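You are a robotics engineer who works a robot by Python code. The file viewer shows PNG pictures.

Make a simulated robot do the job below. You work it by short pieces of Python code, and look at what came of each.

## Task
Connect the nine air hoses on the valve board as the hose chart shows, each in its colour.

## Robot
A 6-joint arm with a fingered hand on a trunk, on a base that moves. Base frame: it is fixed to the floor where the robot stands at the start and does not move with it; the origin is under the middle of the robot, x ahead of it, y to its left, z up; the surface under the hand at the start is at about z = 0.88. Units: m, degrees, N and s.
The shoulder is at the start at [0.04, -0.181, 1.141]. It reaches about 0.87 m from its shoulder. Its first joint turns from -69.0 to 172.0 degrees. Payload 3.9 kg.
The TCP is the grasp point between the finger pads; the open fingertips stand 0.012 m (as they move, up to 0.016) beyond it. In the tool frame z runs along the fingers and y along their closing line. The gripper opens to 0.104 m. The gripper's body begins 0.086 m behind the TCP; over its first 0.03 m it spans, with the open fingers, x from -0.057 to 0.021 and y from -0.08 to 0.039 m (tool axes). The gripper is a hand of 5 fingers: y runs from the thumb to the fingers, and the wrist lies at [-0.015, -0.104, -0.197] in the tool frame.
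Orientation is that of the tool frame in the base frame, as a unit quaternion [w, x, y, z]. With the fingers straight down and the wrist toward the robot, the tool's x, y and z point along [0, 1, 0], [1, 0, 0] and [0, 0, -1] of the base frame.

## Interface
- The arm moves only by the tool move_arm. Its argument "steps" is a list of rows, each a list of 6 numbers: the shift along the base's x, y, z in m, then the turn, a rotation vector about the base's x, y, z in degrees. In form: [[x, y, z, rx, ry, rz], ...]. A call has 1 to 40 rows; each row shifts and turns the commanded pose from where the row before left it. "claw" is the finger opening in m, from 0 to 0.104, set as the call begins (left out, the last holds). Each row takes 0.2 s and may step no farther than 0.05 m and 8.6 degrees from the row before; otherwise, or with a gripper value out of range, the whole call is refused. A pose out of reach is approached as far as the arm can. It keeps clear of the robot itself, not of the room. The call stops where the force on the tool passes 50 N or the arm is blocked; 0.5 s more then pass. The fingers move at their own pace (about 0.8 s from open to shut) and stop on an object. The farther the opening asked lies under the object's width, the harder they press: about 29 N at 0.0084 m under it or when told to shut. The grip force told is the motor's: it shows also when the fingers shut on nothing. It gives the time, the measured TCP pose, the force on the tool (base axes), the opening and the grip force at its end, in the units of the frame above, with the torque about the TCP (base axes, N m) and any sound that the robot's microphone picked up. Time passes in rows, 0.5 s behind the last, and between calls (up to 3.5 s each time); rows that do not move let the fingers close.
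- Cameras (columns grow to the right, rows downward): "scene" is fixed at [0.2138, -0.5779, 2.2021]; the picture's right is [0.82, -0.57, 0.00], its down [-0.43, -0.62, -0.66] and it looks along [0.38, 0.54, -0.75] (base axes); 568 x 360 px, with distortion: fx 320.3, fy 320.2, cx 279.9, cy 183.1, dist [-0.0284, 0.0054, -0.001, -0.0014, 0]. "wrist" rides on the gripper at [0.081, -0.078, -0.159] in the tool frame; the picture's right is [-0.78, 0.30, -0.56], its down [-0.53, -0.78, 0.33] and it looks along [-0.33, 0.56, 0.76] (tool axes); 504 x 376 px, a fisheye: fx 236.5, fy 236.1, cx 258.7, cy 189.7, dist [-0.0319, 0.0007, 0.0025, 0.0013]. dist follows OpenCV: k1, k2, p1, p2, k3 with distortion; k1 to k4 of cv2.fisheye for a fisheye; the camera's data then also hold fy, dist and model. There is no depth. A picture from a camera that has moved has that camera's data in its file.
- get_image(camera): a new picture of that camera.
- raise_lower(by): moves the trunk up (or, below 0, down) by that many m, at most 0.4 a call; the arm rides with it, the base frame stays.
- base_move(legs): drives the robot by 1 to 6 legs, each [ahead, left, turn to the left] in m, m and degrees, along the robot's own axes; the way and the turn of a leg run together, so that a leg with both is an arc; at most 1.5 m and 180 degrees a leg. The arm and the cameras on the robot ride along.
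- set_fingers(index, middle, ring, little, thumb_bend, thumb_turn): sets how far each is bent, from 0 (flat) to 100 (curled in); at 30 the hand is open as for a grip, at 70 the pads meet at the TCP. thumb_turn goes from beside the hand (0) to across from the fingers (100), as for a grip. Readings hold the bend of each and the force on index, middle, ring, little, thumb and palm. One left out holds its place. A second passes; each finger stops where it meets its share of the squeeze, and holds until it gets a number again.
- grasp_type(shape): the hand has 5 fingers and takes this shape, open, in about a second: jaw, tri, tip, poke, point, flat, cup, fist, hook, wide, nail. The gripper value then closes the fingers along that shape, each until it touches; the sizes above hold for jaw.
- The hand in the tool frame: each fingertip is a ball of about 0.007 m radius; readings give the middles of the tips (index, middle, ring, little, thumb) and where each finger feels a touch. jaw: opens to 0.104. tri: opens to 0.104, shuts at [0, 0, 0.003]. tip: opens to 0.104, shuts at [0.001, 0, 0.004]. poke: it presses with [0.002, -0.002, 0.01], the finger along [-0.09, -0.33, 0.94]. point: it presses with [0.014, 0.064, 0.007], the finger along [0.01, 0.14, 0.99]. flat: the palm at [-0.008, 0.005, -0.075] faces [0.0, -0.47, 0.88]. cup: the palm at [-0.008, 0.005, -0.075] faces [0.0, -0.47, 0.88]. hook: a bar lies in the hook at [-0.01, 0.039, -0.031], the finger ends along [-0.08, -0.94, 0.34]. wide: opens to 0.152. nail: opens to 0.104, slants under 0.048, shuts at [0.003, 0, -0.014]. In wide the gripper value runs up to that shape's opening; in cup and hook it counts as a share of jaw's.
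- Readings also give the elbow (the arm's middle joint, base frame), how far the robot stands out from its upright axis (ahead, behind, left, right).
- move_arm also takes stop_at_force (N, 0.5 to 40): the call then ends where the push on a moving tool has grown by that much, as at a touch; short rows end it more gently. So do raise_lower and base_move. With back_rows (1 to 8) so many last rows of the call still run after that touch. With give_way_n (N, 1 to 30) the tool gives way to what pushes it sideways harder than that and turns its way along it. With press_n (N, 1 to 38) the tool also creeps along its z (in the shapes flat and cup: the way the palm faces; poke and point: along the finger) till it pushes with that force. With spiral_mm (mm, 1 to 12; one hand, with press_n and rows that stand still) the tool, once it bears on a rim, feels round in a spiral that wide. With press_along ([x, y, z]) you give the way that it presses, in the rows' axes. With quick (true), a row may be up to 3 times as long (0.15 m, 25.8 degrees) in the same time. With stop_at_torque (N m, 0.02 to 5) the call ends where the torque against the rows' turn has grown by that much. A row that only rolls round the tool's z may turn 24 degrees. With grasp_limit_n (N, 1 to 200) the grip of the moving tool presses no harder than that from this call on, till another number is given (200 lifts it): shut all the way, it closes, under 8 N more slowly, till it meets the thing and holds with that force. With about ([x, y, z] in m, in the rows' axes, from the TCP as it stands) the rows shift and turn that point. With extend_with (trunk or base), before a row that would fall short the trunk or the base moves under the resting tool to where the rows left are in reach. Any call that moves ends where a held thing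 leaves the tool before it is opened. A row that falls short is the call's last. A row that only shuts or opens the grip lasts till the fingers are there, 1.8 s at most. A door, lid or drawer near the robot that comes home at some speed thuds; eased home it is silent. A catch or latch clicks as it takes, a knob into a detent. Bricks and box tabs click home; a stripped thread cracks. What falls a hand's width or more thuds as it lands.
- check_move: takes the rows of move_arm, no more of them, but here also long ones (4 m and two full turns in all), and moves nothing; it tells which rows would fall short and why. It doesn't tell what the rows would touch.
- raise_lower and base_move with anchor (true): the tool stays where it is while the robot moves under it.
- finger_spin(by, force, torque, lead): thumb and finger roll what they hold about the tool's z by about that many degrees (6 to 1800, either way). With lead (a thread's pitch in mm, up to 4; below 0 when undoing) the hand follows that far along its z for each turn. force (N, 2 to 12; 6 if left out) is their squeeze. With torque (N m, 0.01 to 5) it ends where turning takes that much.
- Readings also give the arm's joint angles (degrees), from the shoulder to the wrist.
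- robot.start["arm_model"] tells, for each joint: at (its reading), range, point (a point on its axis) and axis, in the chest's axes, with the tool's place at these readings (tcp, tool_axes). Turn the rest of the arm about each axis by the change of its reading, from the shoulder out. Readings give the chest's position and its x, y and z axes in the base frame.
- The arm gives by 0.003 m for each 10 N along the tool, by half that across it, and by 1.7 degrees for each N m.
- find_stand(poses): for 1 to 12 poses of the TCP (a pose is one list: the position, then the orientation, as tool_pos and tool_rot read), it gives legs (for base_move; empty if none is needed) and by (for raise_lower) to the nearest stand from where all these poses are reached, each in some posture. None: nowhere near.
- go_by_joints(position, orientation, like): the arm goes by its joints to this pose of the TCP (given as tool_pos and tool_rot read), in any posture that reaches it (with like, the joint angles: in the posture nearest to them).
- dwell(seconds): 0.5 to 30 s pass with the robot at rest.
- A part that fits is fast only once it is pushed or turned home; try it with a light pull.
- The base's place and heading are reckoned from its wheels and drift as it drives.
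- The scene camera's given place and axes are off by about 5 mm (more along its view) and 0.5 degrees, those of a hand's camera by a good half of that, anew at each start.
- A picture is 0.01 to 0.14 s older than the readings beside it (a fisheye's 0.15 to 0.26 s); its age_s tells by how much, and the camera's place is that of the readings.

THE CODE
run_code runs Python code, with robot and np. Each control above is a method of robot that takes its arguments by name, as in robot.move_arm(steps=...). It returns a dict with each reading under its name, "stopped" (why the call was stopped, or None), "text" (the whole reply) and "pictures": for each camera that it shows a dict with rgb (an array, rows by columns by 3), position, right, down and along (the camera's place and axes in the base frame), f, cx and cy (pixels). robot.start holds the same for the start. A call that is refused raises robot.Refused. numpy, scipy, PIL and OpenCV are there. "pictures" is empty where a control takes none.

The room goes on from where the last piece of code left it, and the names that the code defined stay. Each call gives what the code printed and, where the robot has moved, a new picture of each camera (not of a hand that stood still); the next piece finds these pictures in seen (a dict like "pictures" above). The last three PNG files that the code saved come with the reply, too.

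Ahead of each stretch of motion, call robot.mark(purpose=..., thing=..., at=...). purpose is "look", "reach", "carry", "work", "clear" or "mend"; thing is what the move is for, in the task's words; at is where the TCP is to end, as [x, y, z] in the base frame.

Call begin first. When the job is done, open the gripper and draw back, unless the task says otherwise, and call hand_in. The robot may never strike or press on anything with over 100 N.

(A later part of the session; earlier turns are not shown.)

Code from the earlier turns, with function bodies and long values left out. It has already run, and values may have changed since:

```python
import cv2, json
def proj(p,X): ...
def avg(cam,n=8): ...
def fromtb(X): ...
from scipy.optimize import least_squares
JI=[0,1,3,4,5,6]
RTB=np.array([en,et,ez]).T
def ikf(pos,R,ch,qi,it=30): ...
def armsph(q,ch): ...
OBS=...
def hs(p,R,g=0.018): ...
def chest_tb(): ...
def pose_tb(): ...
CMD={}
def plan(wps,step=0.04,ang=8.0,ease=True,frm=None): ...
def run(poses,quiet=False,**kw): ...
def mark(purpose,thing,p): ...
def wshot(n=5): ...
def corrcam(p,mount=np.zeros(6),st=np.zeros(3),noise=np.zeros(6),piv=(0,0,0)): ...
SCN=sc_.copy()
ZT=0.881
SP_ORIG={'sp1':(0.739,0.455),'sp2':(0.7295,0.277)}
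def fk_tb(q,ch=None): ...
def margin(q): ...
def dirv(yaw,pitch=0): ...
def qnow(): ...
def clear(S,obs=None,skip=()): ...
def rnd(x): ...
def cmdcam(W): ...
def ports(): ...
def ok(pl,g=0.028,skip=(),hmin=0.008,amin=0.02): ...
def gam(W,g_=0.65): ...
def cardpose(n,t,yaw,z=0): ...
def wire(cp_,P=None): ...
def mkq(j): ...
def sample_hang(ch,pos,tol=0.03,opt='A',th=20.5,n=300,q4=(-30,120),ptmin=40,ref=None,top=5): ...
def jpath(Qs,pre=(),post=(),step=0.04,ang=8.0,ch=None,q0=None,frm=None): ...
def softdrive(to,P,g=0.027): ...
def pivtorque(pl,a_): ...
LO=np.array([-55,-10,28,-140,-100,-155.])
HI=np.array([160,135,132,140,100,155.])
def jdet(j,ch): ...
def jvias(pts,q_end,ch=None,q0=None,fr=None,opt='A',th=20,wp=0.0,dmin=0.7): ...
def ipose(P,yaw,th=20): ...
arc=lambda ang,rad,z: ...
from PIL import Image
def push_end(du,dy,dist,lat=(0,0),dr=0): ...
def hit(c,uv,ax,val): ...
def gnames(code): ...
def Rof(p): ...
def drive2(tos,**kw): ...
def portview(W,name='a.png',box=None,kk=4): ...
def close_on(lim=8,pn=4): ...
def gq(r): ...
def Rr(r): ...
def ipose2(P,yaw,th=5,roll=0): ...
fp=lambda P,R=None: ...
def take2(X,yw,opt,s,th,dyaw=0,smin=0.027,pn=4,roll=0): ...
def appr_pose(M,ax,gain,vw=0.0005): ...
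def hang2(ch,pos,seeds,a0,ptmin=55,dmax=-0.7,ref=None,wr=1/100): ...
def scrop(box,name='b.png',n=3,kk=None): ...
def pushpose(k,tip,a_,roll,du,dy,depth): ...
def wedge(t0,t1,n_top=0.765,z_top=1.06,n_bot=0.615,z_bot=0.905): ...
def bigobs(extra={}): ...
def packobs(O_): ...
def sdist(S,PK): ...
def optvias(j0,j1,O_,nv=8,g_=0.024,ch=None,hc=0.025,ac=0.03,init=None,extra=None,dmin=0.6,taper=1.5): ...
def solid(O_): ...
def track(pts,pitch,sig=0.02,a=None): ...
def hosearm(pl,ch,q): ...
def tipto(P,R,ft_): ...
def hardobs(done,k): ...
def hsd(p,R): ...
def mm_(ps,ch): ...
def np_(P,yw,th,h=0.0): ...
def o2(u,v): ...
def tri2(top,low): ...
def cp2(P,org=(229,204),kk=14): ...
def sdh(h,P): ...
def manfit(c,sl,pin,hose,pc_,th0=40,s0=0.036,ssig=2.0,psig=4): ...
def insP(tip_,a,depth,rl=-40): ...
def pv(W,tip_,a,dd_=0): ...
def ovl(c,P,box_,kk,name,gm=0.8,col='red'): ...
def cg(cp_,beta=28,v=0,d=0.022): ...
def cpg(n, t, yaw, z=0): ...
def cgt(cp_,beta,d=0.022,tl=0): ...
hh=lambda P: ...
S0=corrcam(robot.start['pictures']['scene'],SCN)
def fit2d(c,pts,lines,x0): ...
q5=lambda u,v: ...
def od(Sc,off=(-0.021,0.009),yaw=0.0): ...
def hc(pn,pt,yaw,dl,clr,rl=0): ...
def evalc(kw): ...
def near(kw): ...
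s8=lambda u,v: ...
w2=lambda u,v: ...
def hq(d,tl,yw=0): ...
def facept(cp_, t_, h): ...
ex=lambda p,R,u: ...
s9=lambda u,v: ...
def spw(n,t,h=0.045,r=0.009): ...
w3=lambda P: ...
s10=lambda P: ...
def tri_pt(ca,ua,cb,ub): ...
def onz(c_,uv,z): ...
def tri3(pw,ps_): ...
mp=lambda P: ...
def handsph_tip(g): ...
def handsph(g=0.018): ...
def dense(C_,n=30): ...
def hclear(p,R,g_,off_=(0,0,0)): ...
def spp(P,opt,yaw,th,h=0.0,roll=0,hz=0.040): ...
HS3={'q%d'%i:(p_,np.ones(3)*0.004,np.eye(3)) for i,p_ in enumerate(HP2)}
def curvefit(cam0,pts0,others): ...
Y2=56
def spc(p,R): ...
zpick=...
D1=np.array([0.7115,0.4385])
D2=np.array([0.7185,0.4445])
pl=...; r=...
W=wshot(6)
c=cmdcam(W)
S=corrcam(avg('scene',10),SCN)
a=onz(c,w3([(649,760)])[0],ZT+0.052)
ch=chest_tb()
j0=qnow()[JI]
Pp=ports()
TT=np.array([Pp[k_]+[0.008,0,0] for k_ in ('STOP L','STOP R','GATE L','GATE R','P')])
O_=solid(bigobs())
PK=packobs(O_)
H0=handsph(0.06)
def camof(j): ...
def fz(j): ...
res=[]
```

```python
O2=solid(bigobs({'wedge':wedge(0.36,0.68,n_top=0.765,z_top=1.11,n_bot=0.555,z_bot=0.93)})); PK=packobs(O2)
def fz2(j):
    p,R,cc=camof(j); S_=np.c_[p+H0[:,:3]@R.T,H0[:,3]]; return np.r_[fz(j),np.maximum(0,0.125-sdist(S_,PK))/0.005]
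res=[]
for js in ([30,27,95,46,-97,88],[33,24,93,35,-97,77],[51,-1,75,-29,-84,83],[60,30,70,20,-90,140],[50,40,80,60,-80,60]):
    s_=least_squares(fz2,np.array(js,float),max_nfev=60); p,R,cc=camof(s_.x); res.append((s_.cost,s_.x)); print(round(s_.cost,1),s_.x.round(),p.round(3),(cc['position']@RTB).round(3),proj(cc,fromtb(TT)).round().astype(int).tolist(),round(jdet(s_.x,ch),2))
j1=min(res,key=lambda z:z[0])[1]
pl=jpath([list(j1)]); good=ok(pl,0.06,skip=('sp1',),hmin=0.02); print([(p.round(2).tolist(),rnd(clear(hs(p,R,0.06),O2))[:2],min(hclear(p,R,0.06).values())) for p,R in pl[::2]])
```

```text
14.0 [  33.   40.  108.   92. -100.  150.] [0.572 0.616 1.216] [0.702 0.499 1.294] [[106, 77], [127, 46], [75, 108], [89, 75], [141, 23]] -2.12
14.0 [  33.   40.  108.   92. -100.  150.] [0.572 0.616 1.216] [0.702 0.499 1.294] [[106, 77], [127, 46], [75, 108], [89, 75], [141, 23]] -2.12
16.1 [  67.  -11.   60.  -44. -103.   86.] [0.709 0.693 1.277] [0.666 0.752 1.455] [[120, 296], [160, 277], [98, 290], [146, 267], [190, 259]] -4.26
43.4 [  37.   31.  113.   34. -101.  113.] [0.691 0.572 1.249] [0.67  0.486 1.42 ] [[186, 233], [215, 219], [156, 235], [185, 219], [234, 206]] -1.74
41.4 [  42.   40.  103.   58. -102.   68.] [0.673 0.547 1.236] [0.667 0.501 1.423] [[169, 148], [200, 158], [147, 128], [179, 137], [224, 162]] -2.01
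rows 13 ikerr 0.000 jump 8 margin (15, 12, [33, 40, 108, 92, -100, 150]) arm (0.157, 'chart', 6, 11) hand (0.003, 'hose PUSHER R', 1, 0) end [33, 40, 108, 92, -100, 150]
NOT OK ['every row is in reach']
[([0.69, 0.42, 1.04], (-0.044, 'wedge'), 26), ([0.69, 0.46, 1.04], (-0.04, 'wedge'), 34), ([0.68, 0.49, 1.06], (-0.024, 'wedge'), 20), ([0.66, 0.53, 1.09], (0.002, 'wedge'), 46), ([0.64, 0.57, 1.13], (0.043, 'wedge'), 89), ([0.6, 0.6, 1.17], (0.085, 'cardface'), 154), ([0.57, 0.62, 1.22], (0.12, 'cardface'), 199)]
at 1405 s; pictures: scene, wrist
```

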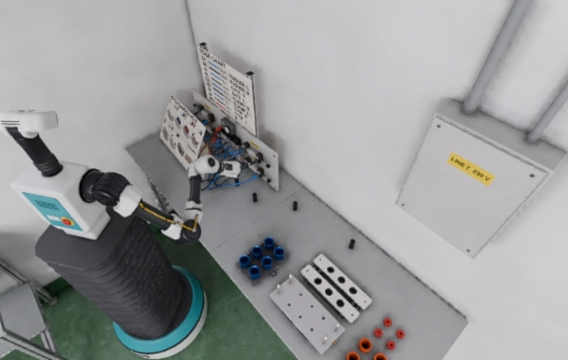

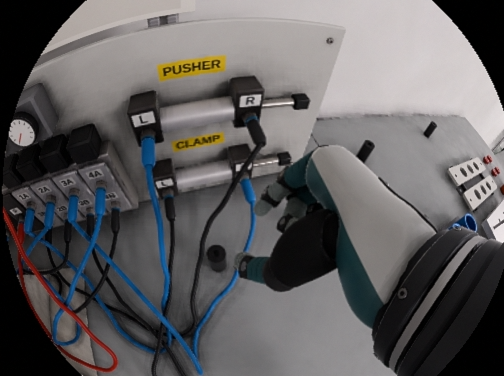

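```python
p0,R0=CMD['p'].copy(),CMD['R'].copy()
pre=[(p0+[-0.025,0.01,0.035],R0)]
q_,e=ikf(*pre[0],ch,qnow(),60); print(e,q_[JI].round(),jdet(q_[JI],ch))
pl=jpath([list(j1)],pre=pre); sk3=('sp1',)+tuple(k_ for k_ in OBS if k_.startswith('hose'))
good=ok(pl,0.07,skip=sk3,hmin=0.02); hc_=[min(hclear(p,R,0.07).values()) for p,R in pl]; print(hc_,[rnd(clear(hs(p,R,0.07),HS3))[0] for p,R in pl])
if good and min(hc_)>15:
    mark('clear','hose board',pl[-1][0]); r=run(pl,hold=1,claw=0.07)
    W=wshot(10); c=cmdcam(W); Wlast=W
    Image.fromarray(gam(c,0.6)['rgb'].astype(np.uint8)).resize((1512,1128),Image.LANCZOS).save('a.png')
    Image.fromarray(gam(c,0.55)['rgb'].astype(np.uint8)).crop((50,0,210,140)).resize((1280,1120),Image.LANCZOS).save('b.png')
```

```text
4.822007324507087e-05 [  2.  38. 120.   5. -87.  94.] -1.1823127394455335
rows 14 ikerr 0.000 jump 8 margin (15, 13, [33, 40, 108, 92, -100, 150]) arm (0.157, 'chart', 6, 13) hand (0.029, 'plug PUSHER R', 1, 0) end [33, 40, 108, 92, -100, 150]
[41, 58, 60, 51, 42, 44, 50, 66, 80, 102, 128, 158, 188, 199] [0.025, 0.043, 0.045, 0.039, 0.029, 0.031, 0.038, 0.054, 0.068, 0.09, 0.116, 0.136, 0.159, 0.17]
t 1407.9 stop: None | tcp [0.5724 0.6173 1.2154] err mm [ 0.7  1.2 -0.2] [-0.2  0.2 -0.1] | F [ 1.   0.2 -0.6] gap 0.0695 grip 0.2 ff [0.0, 0.1, 0.0, 0.1, 0.0, 0.0]
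at 1408 s; pictures: scene, wrist, a.png, b.png
```

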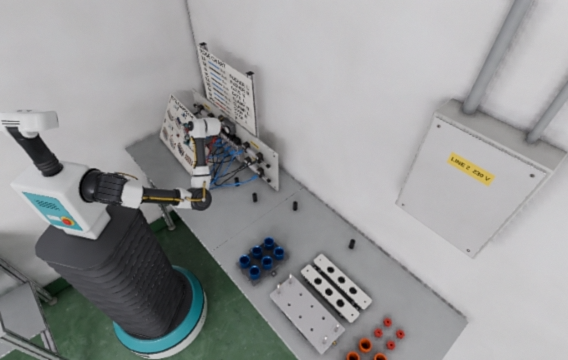

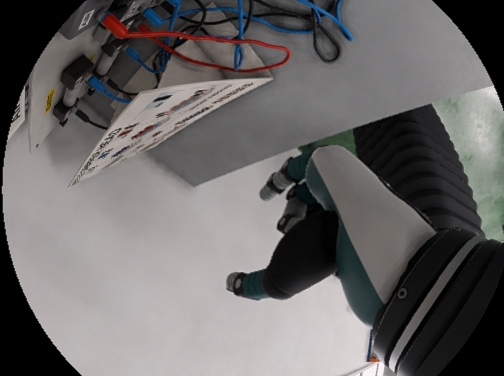

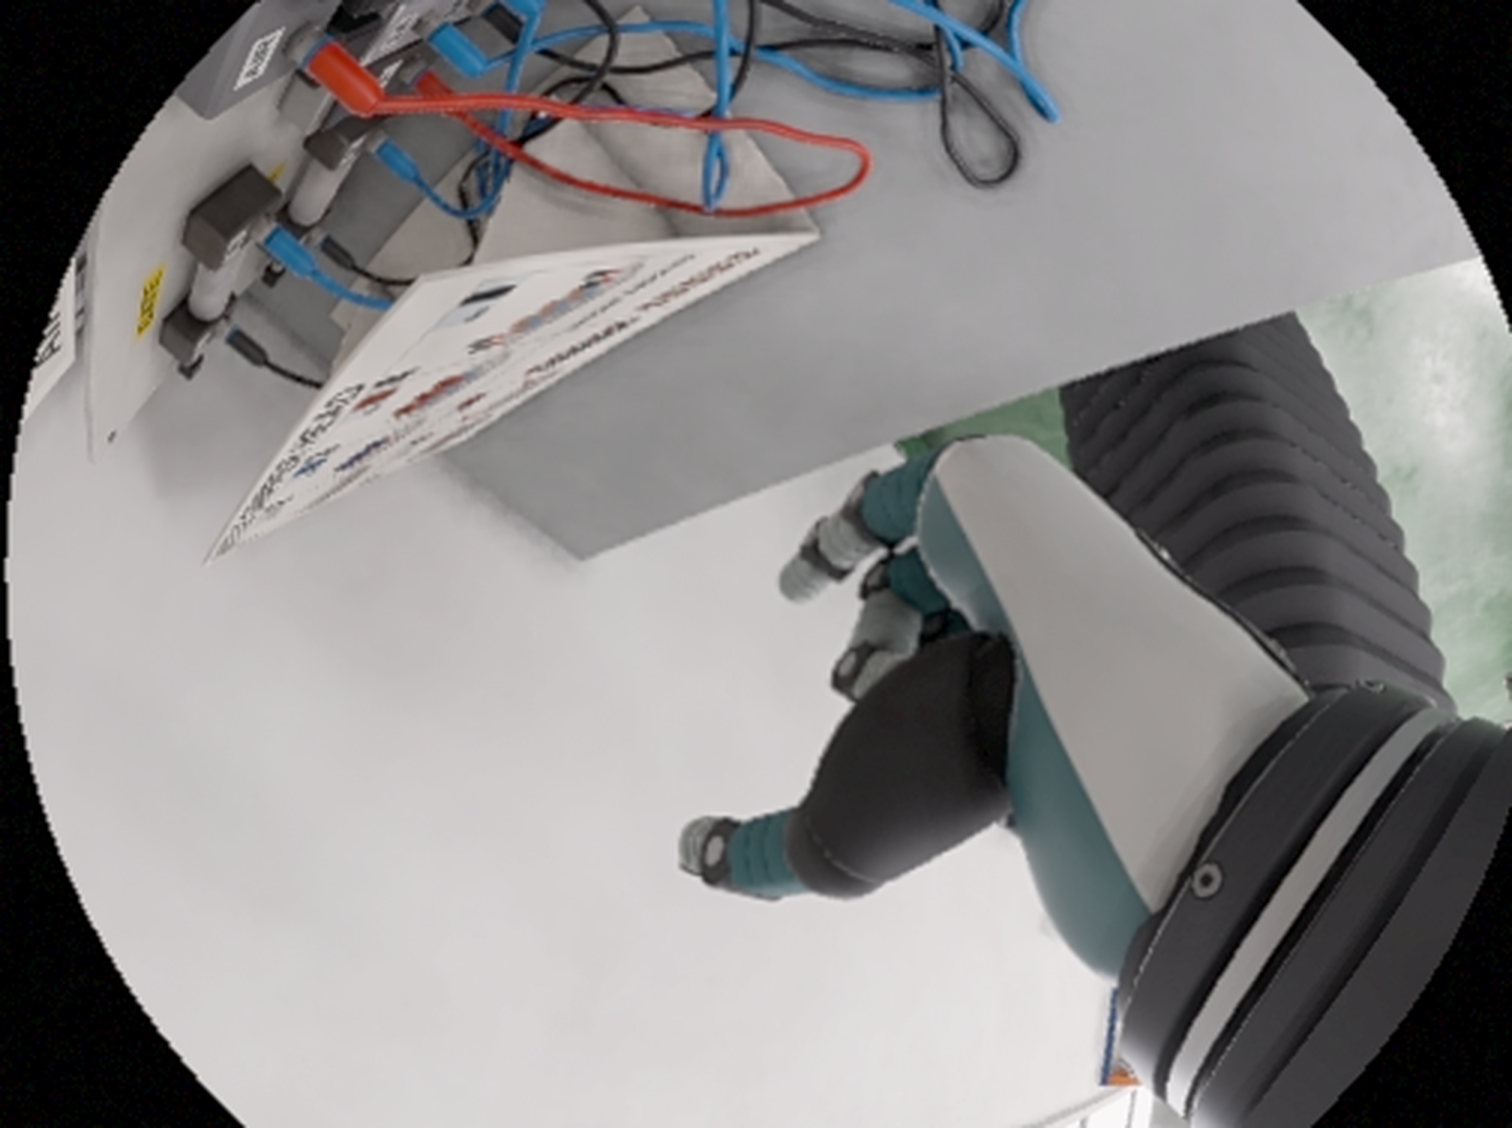

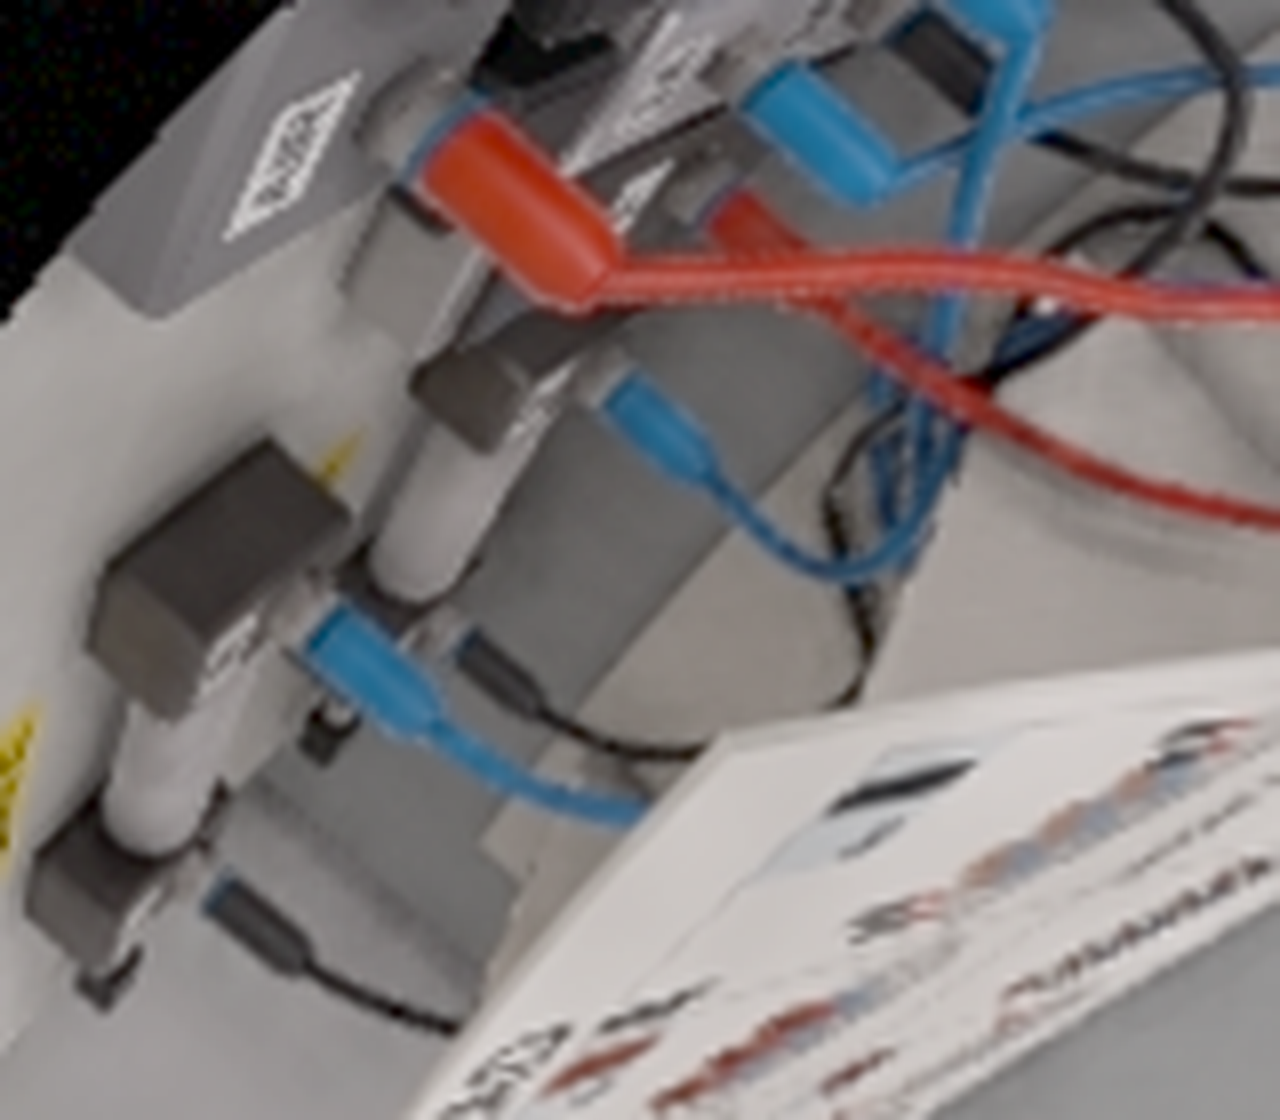

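```python
S=corrcam(avg('scene',12),SCN)
A=S0['rgb'].astype(float); B=S['rgb'].astype(float); B*=A[200:340,330:440].mean((0,1))/B[200:340,330:440].mean((0,1))
bx=(140,70,440,360); kk=3
J=Image.new('RGB',(300*kk*2,290*kk))
for i,im in enumerate((A,B)): J.paste(Image.fromarray(np.clip(im,0,255).astype(np.uint8)).crop(bx).resize((300*kk,290*kk),Image.LANCZOS),(i*300*kk,0))
J.save('a.png')
D=np.abs(cv2.GaussianBlur(A,(0,0),0.8)-cv2.GaussianBlur(B,(0,0),0.8)).max(2)
Image.fromarray(np.clip(D*4,0,255).astype(np.uint8)).crop(bx).resize((300*kk,290*kk),Image.NEAREST).save('b.png')
ovl(S,np.vstack([wire(cardpose(0.5803,0.8619,-2.74)),spw(0.726,0.43)]),(140,80,270,210),8,'c.png')
```

```text
at 1408 s; pictures: a.png, b.png, c.png
```

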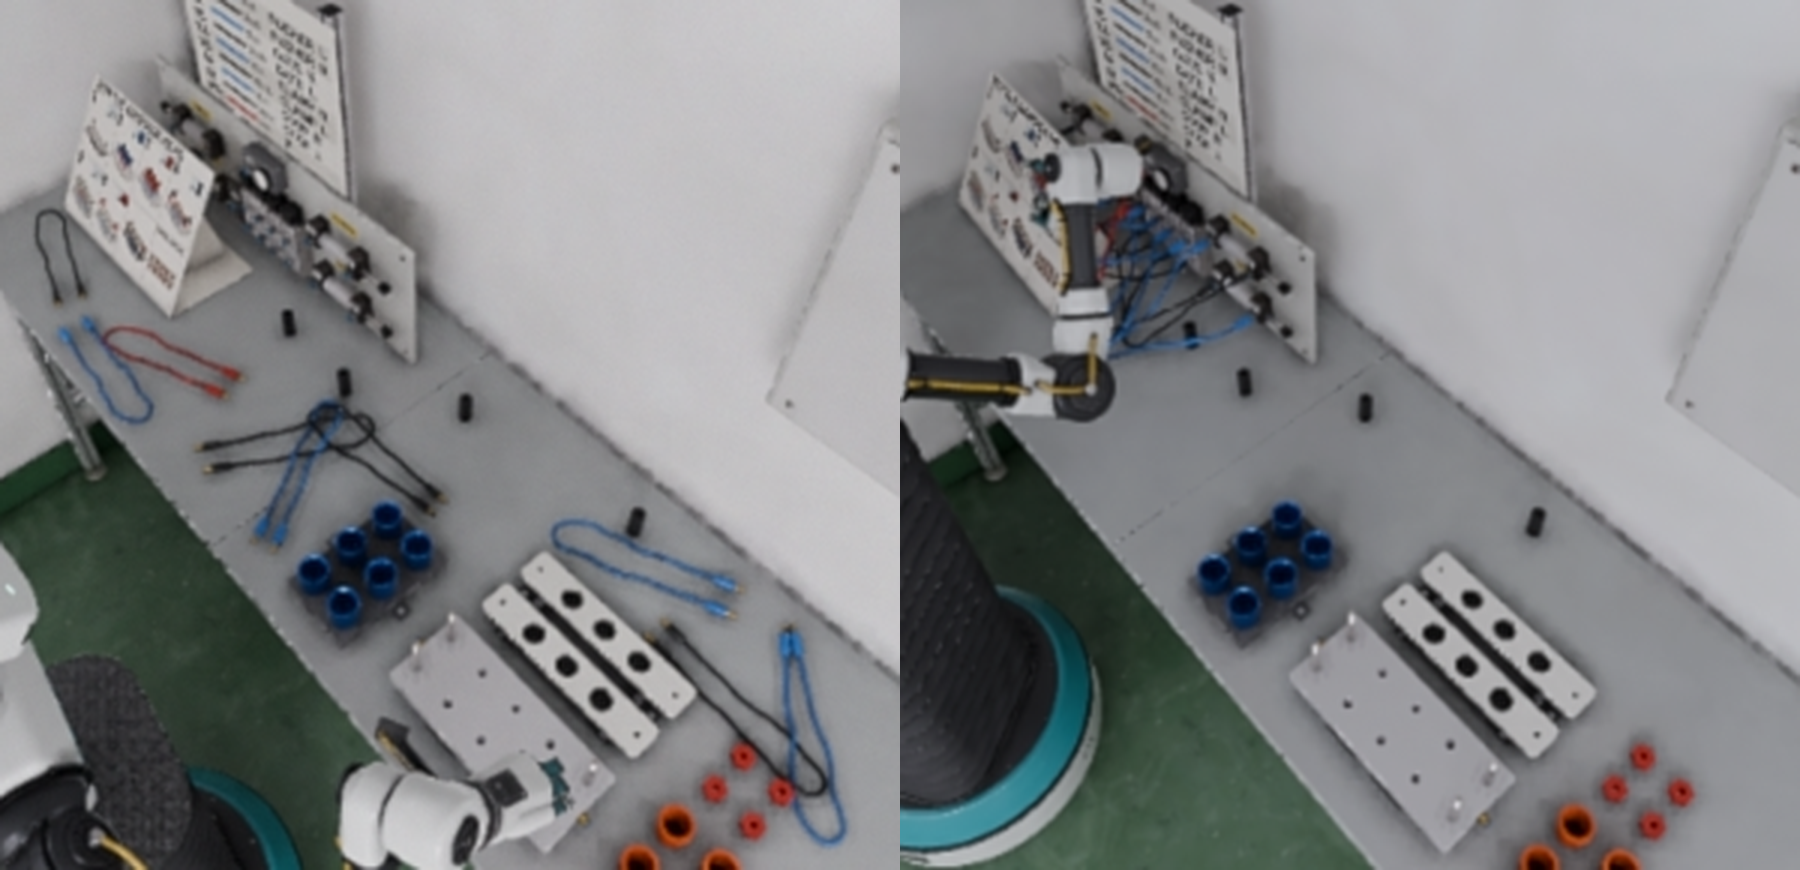

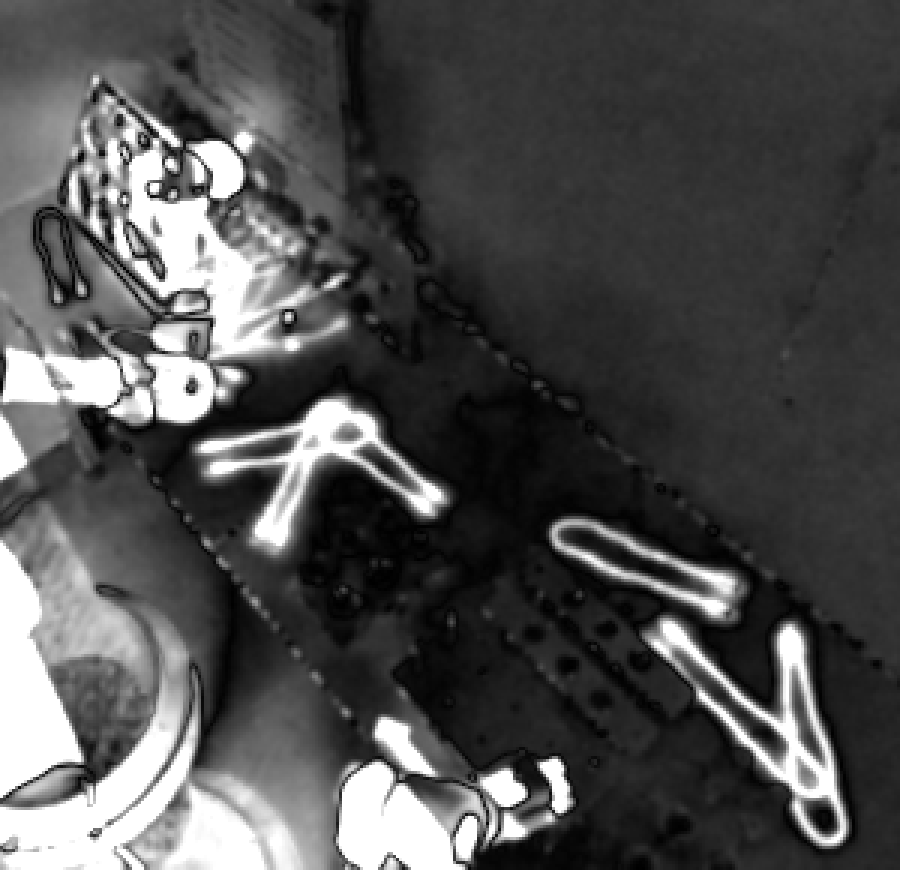

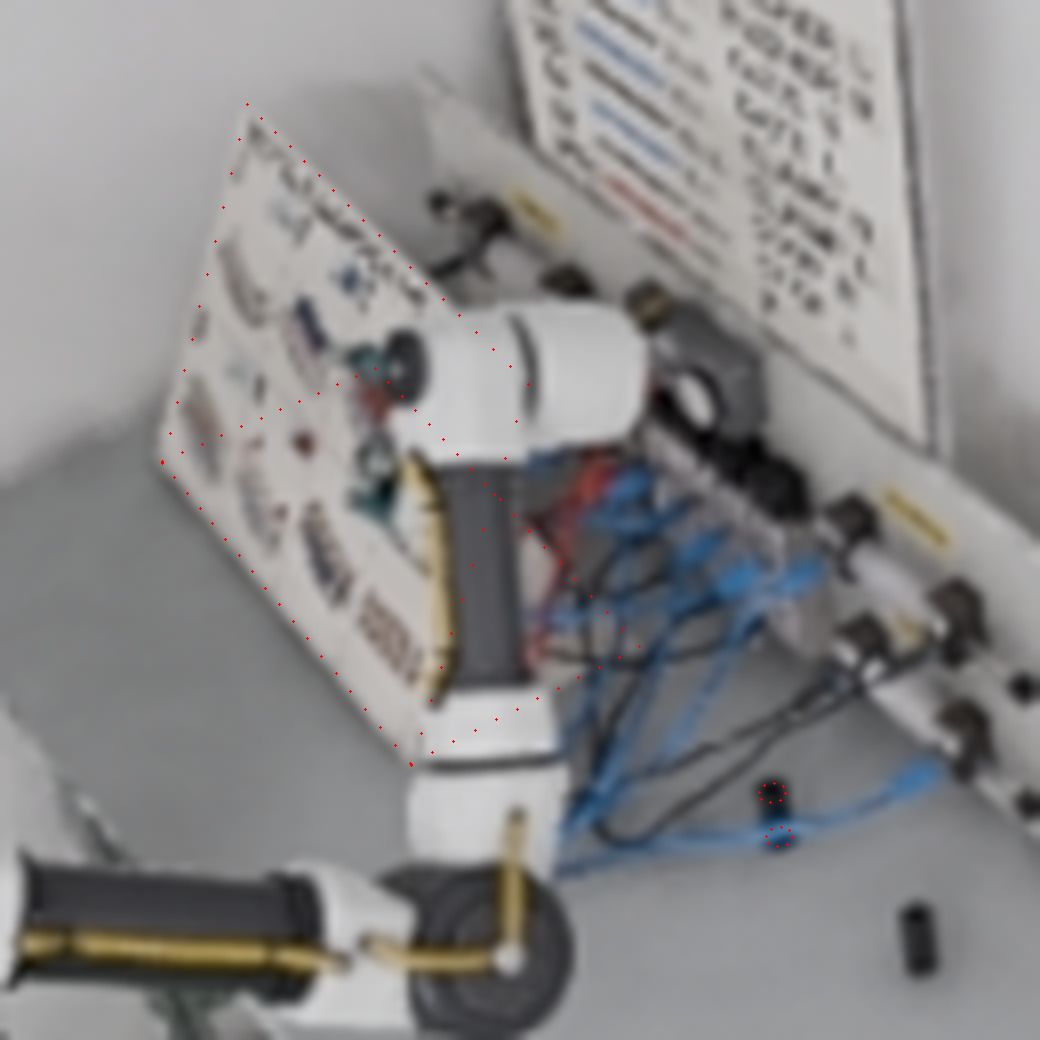

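```python
from PIL import Image
r = robot.get_image(camera="scene")
im = r["pictures"]["scene"]["rgb"]
Image.fromarray(im).resize((1704,1080), Image.LANCZOS).save("final_scene.png")
r2 = robot.get_image(camera="wrist")
im2 = r2["pictures"]["wrist"]["rgb"]
Image.fromarray(im2).resize((1512,1128), Image.LANCZOS).save("final_wrist.png")
print(r2["text"][:800])
```

```text
taken
at 1408 s; pictures: final_scene.png, final_wrist.png
```

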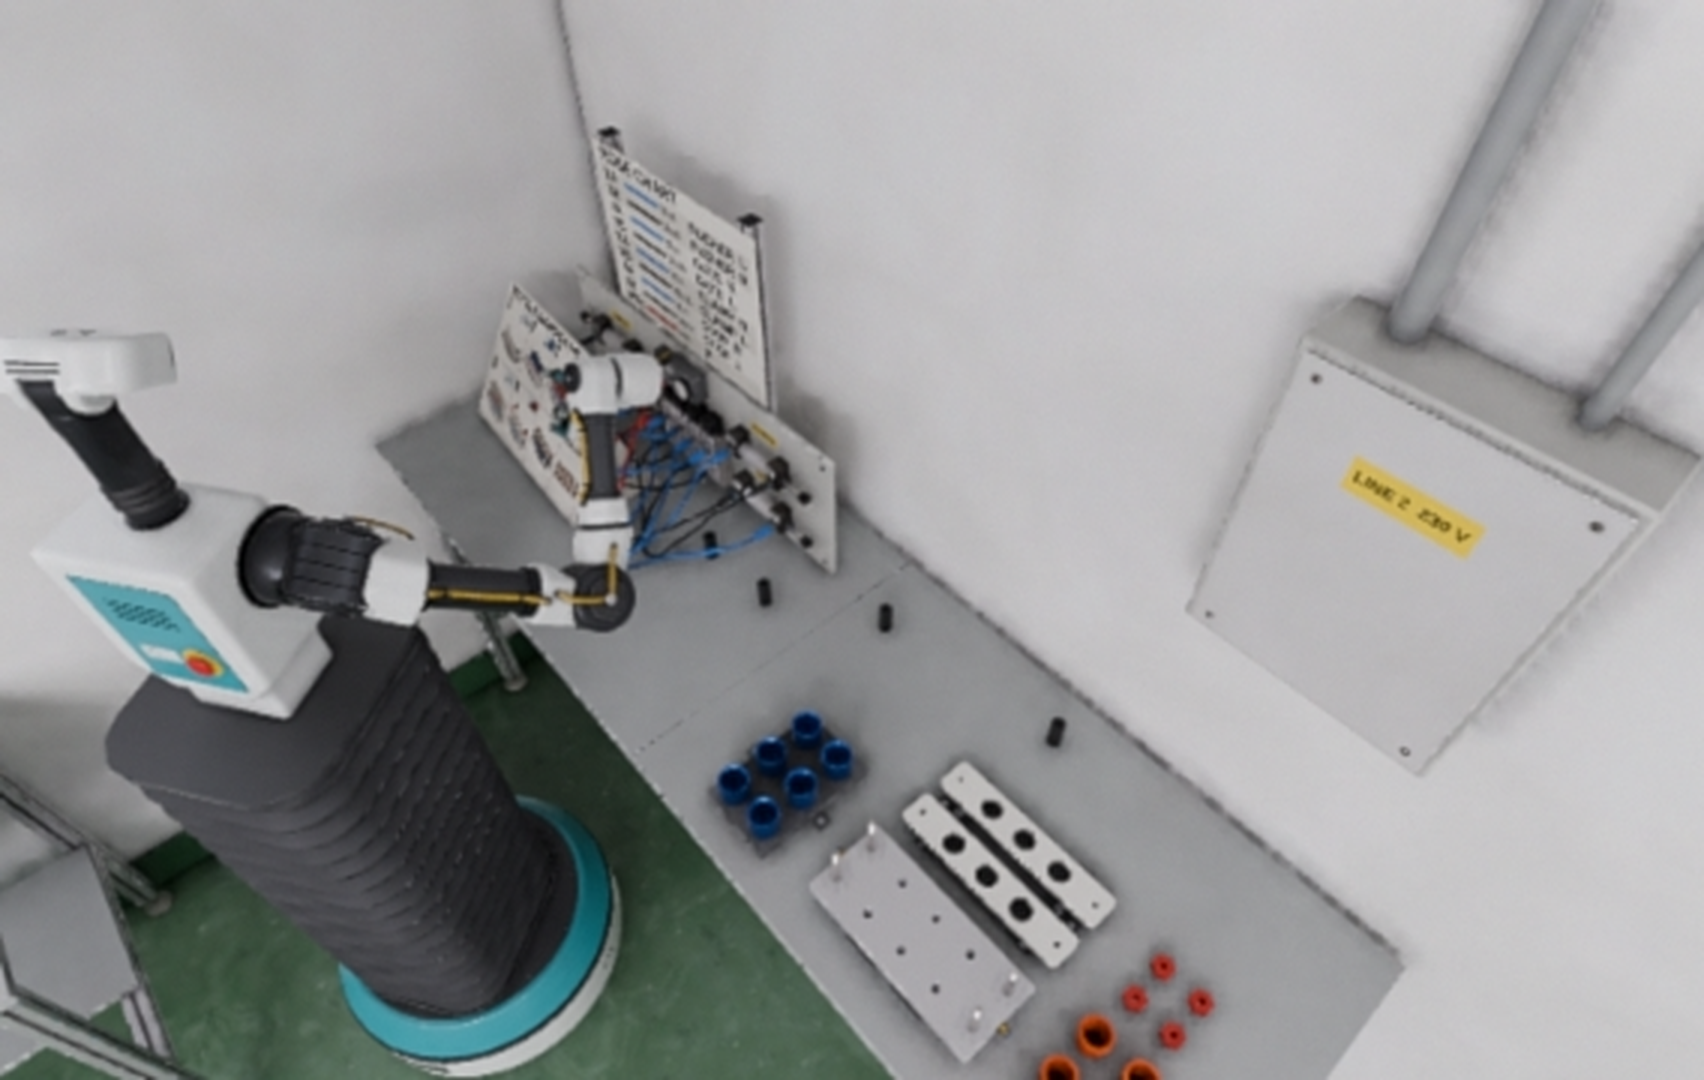

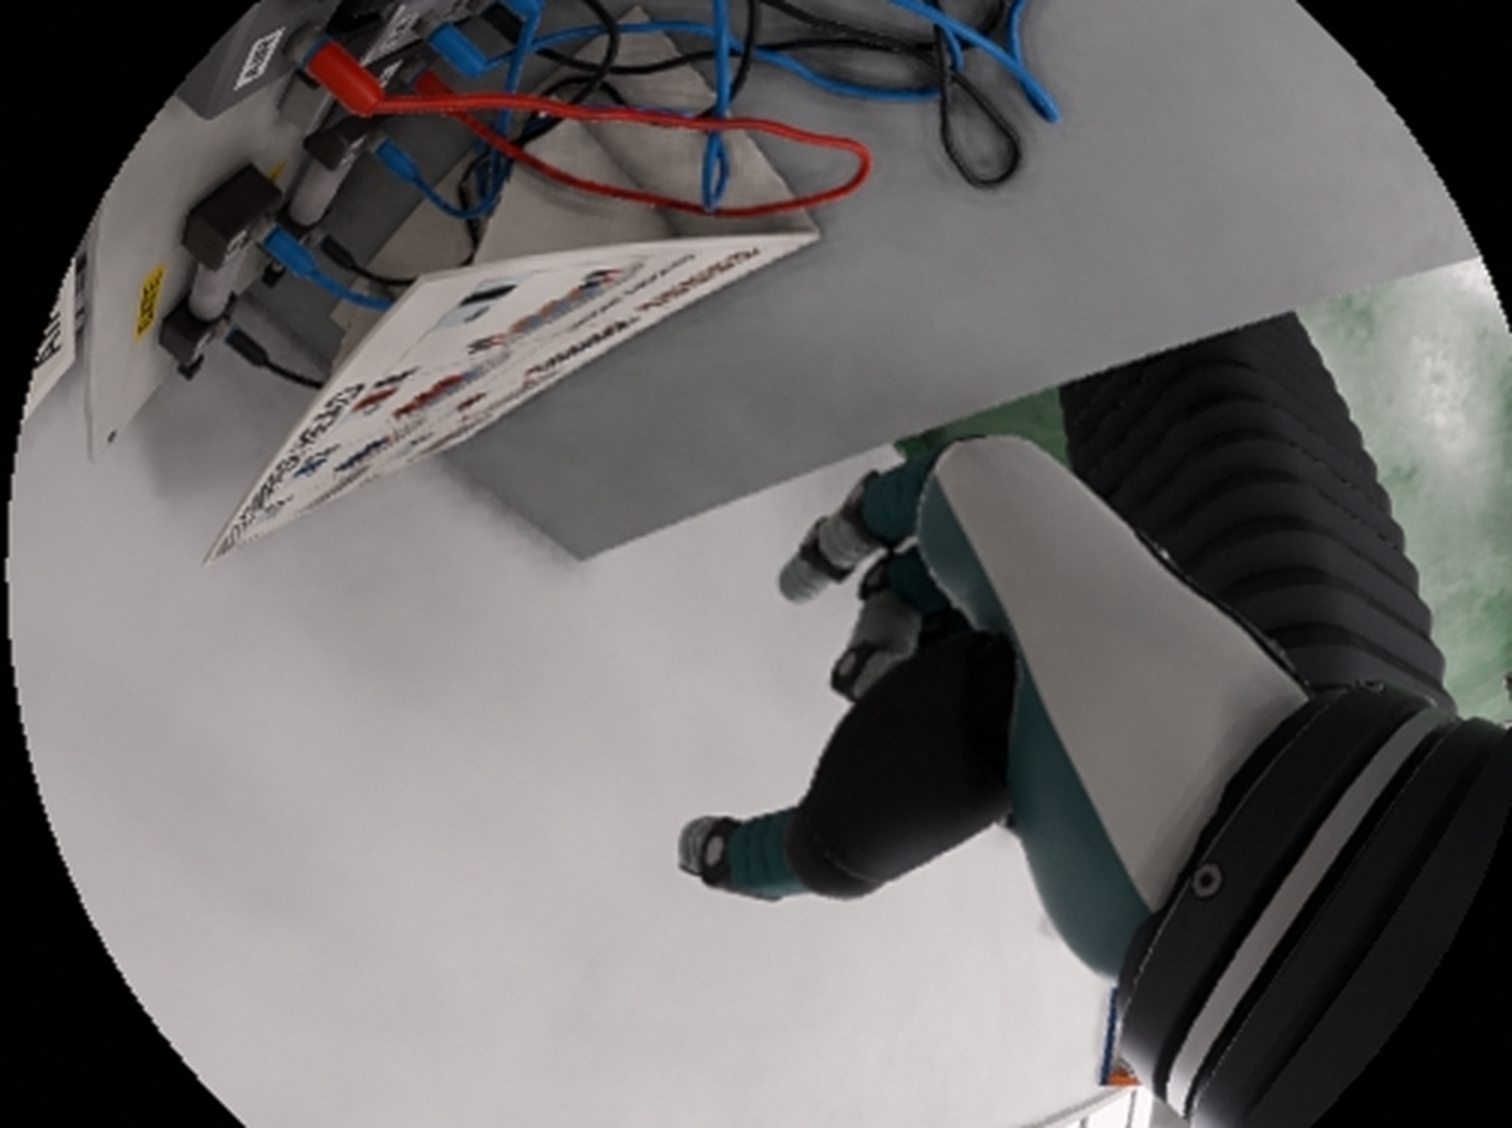

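Request:
hand_in()

```text
Handed in.
```

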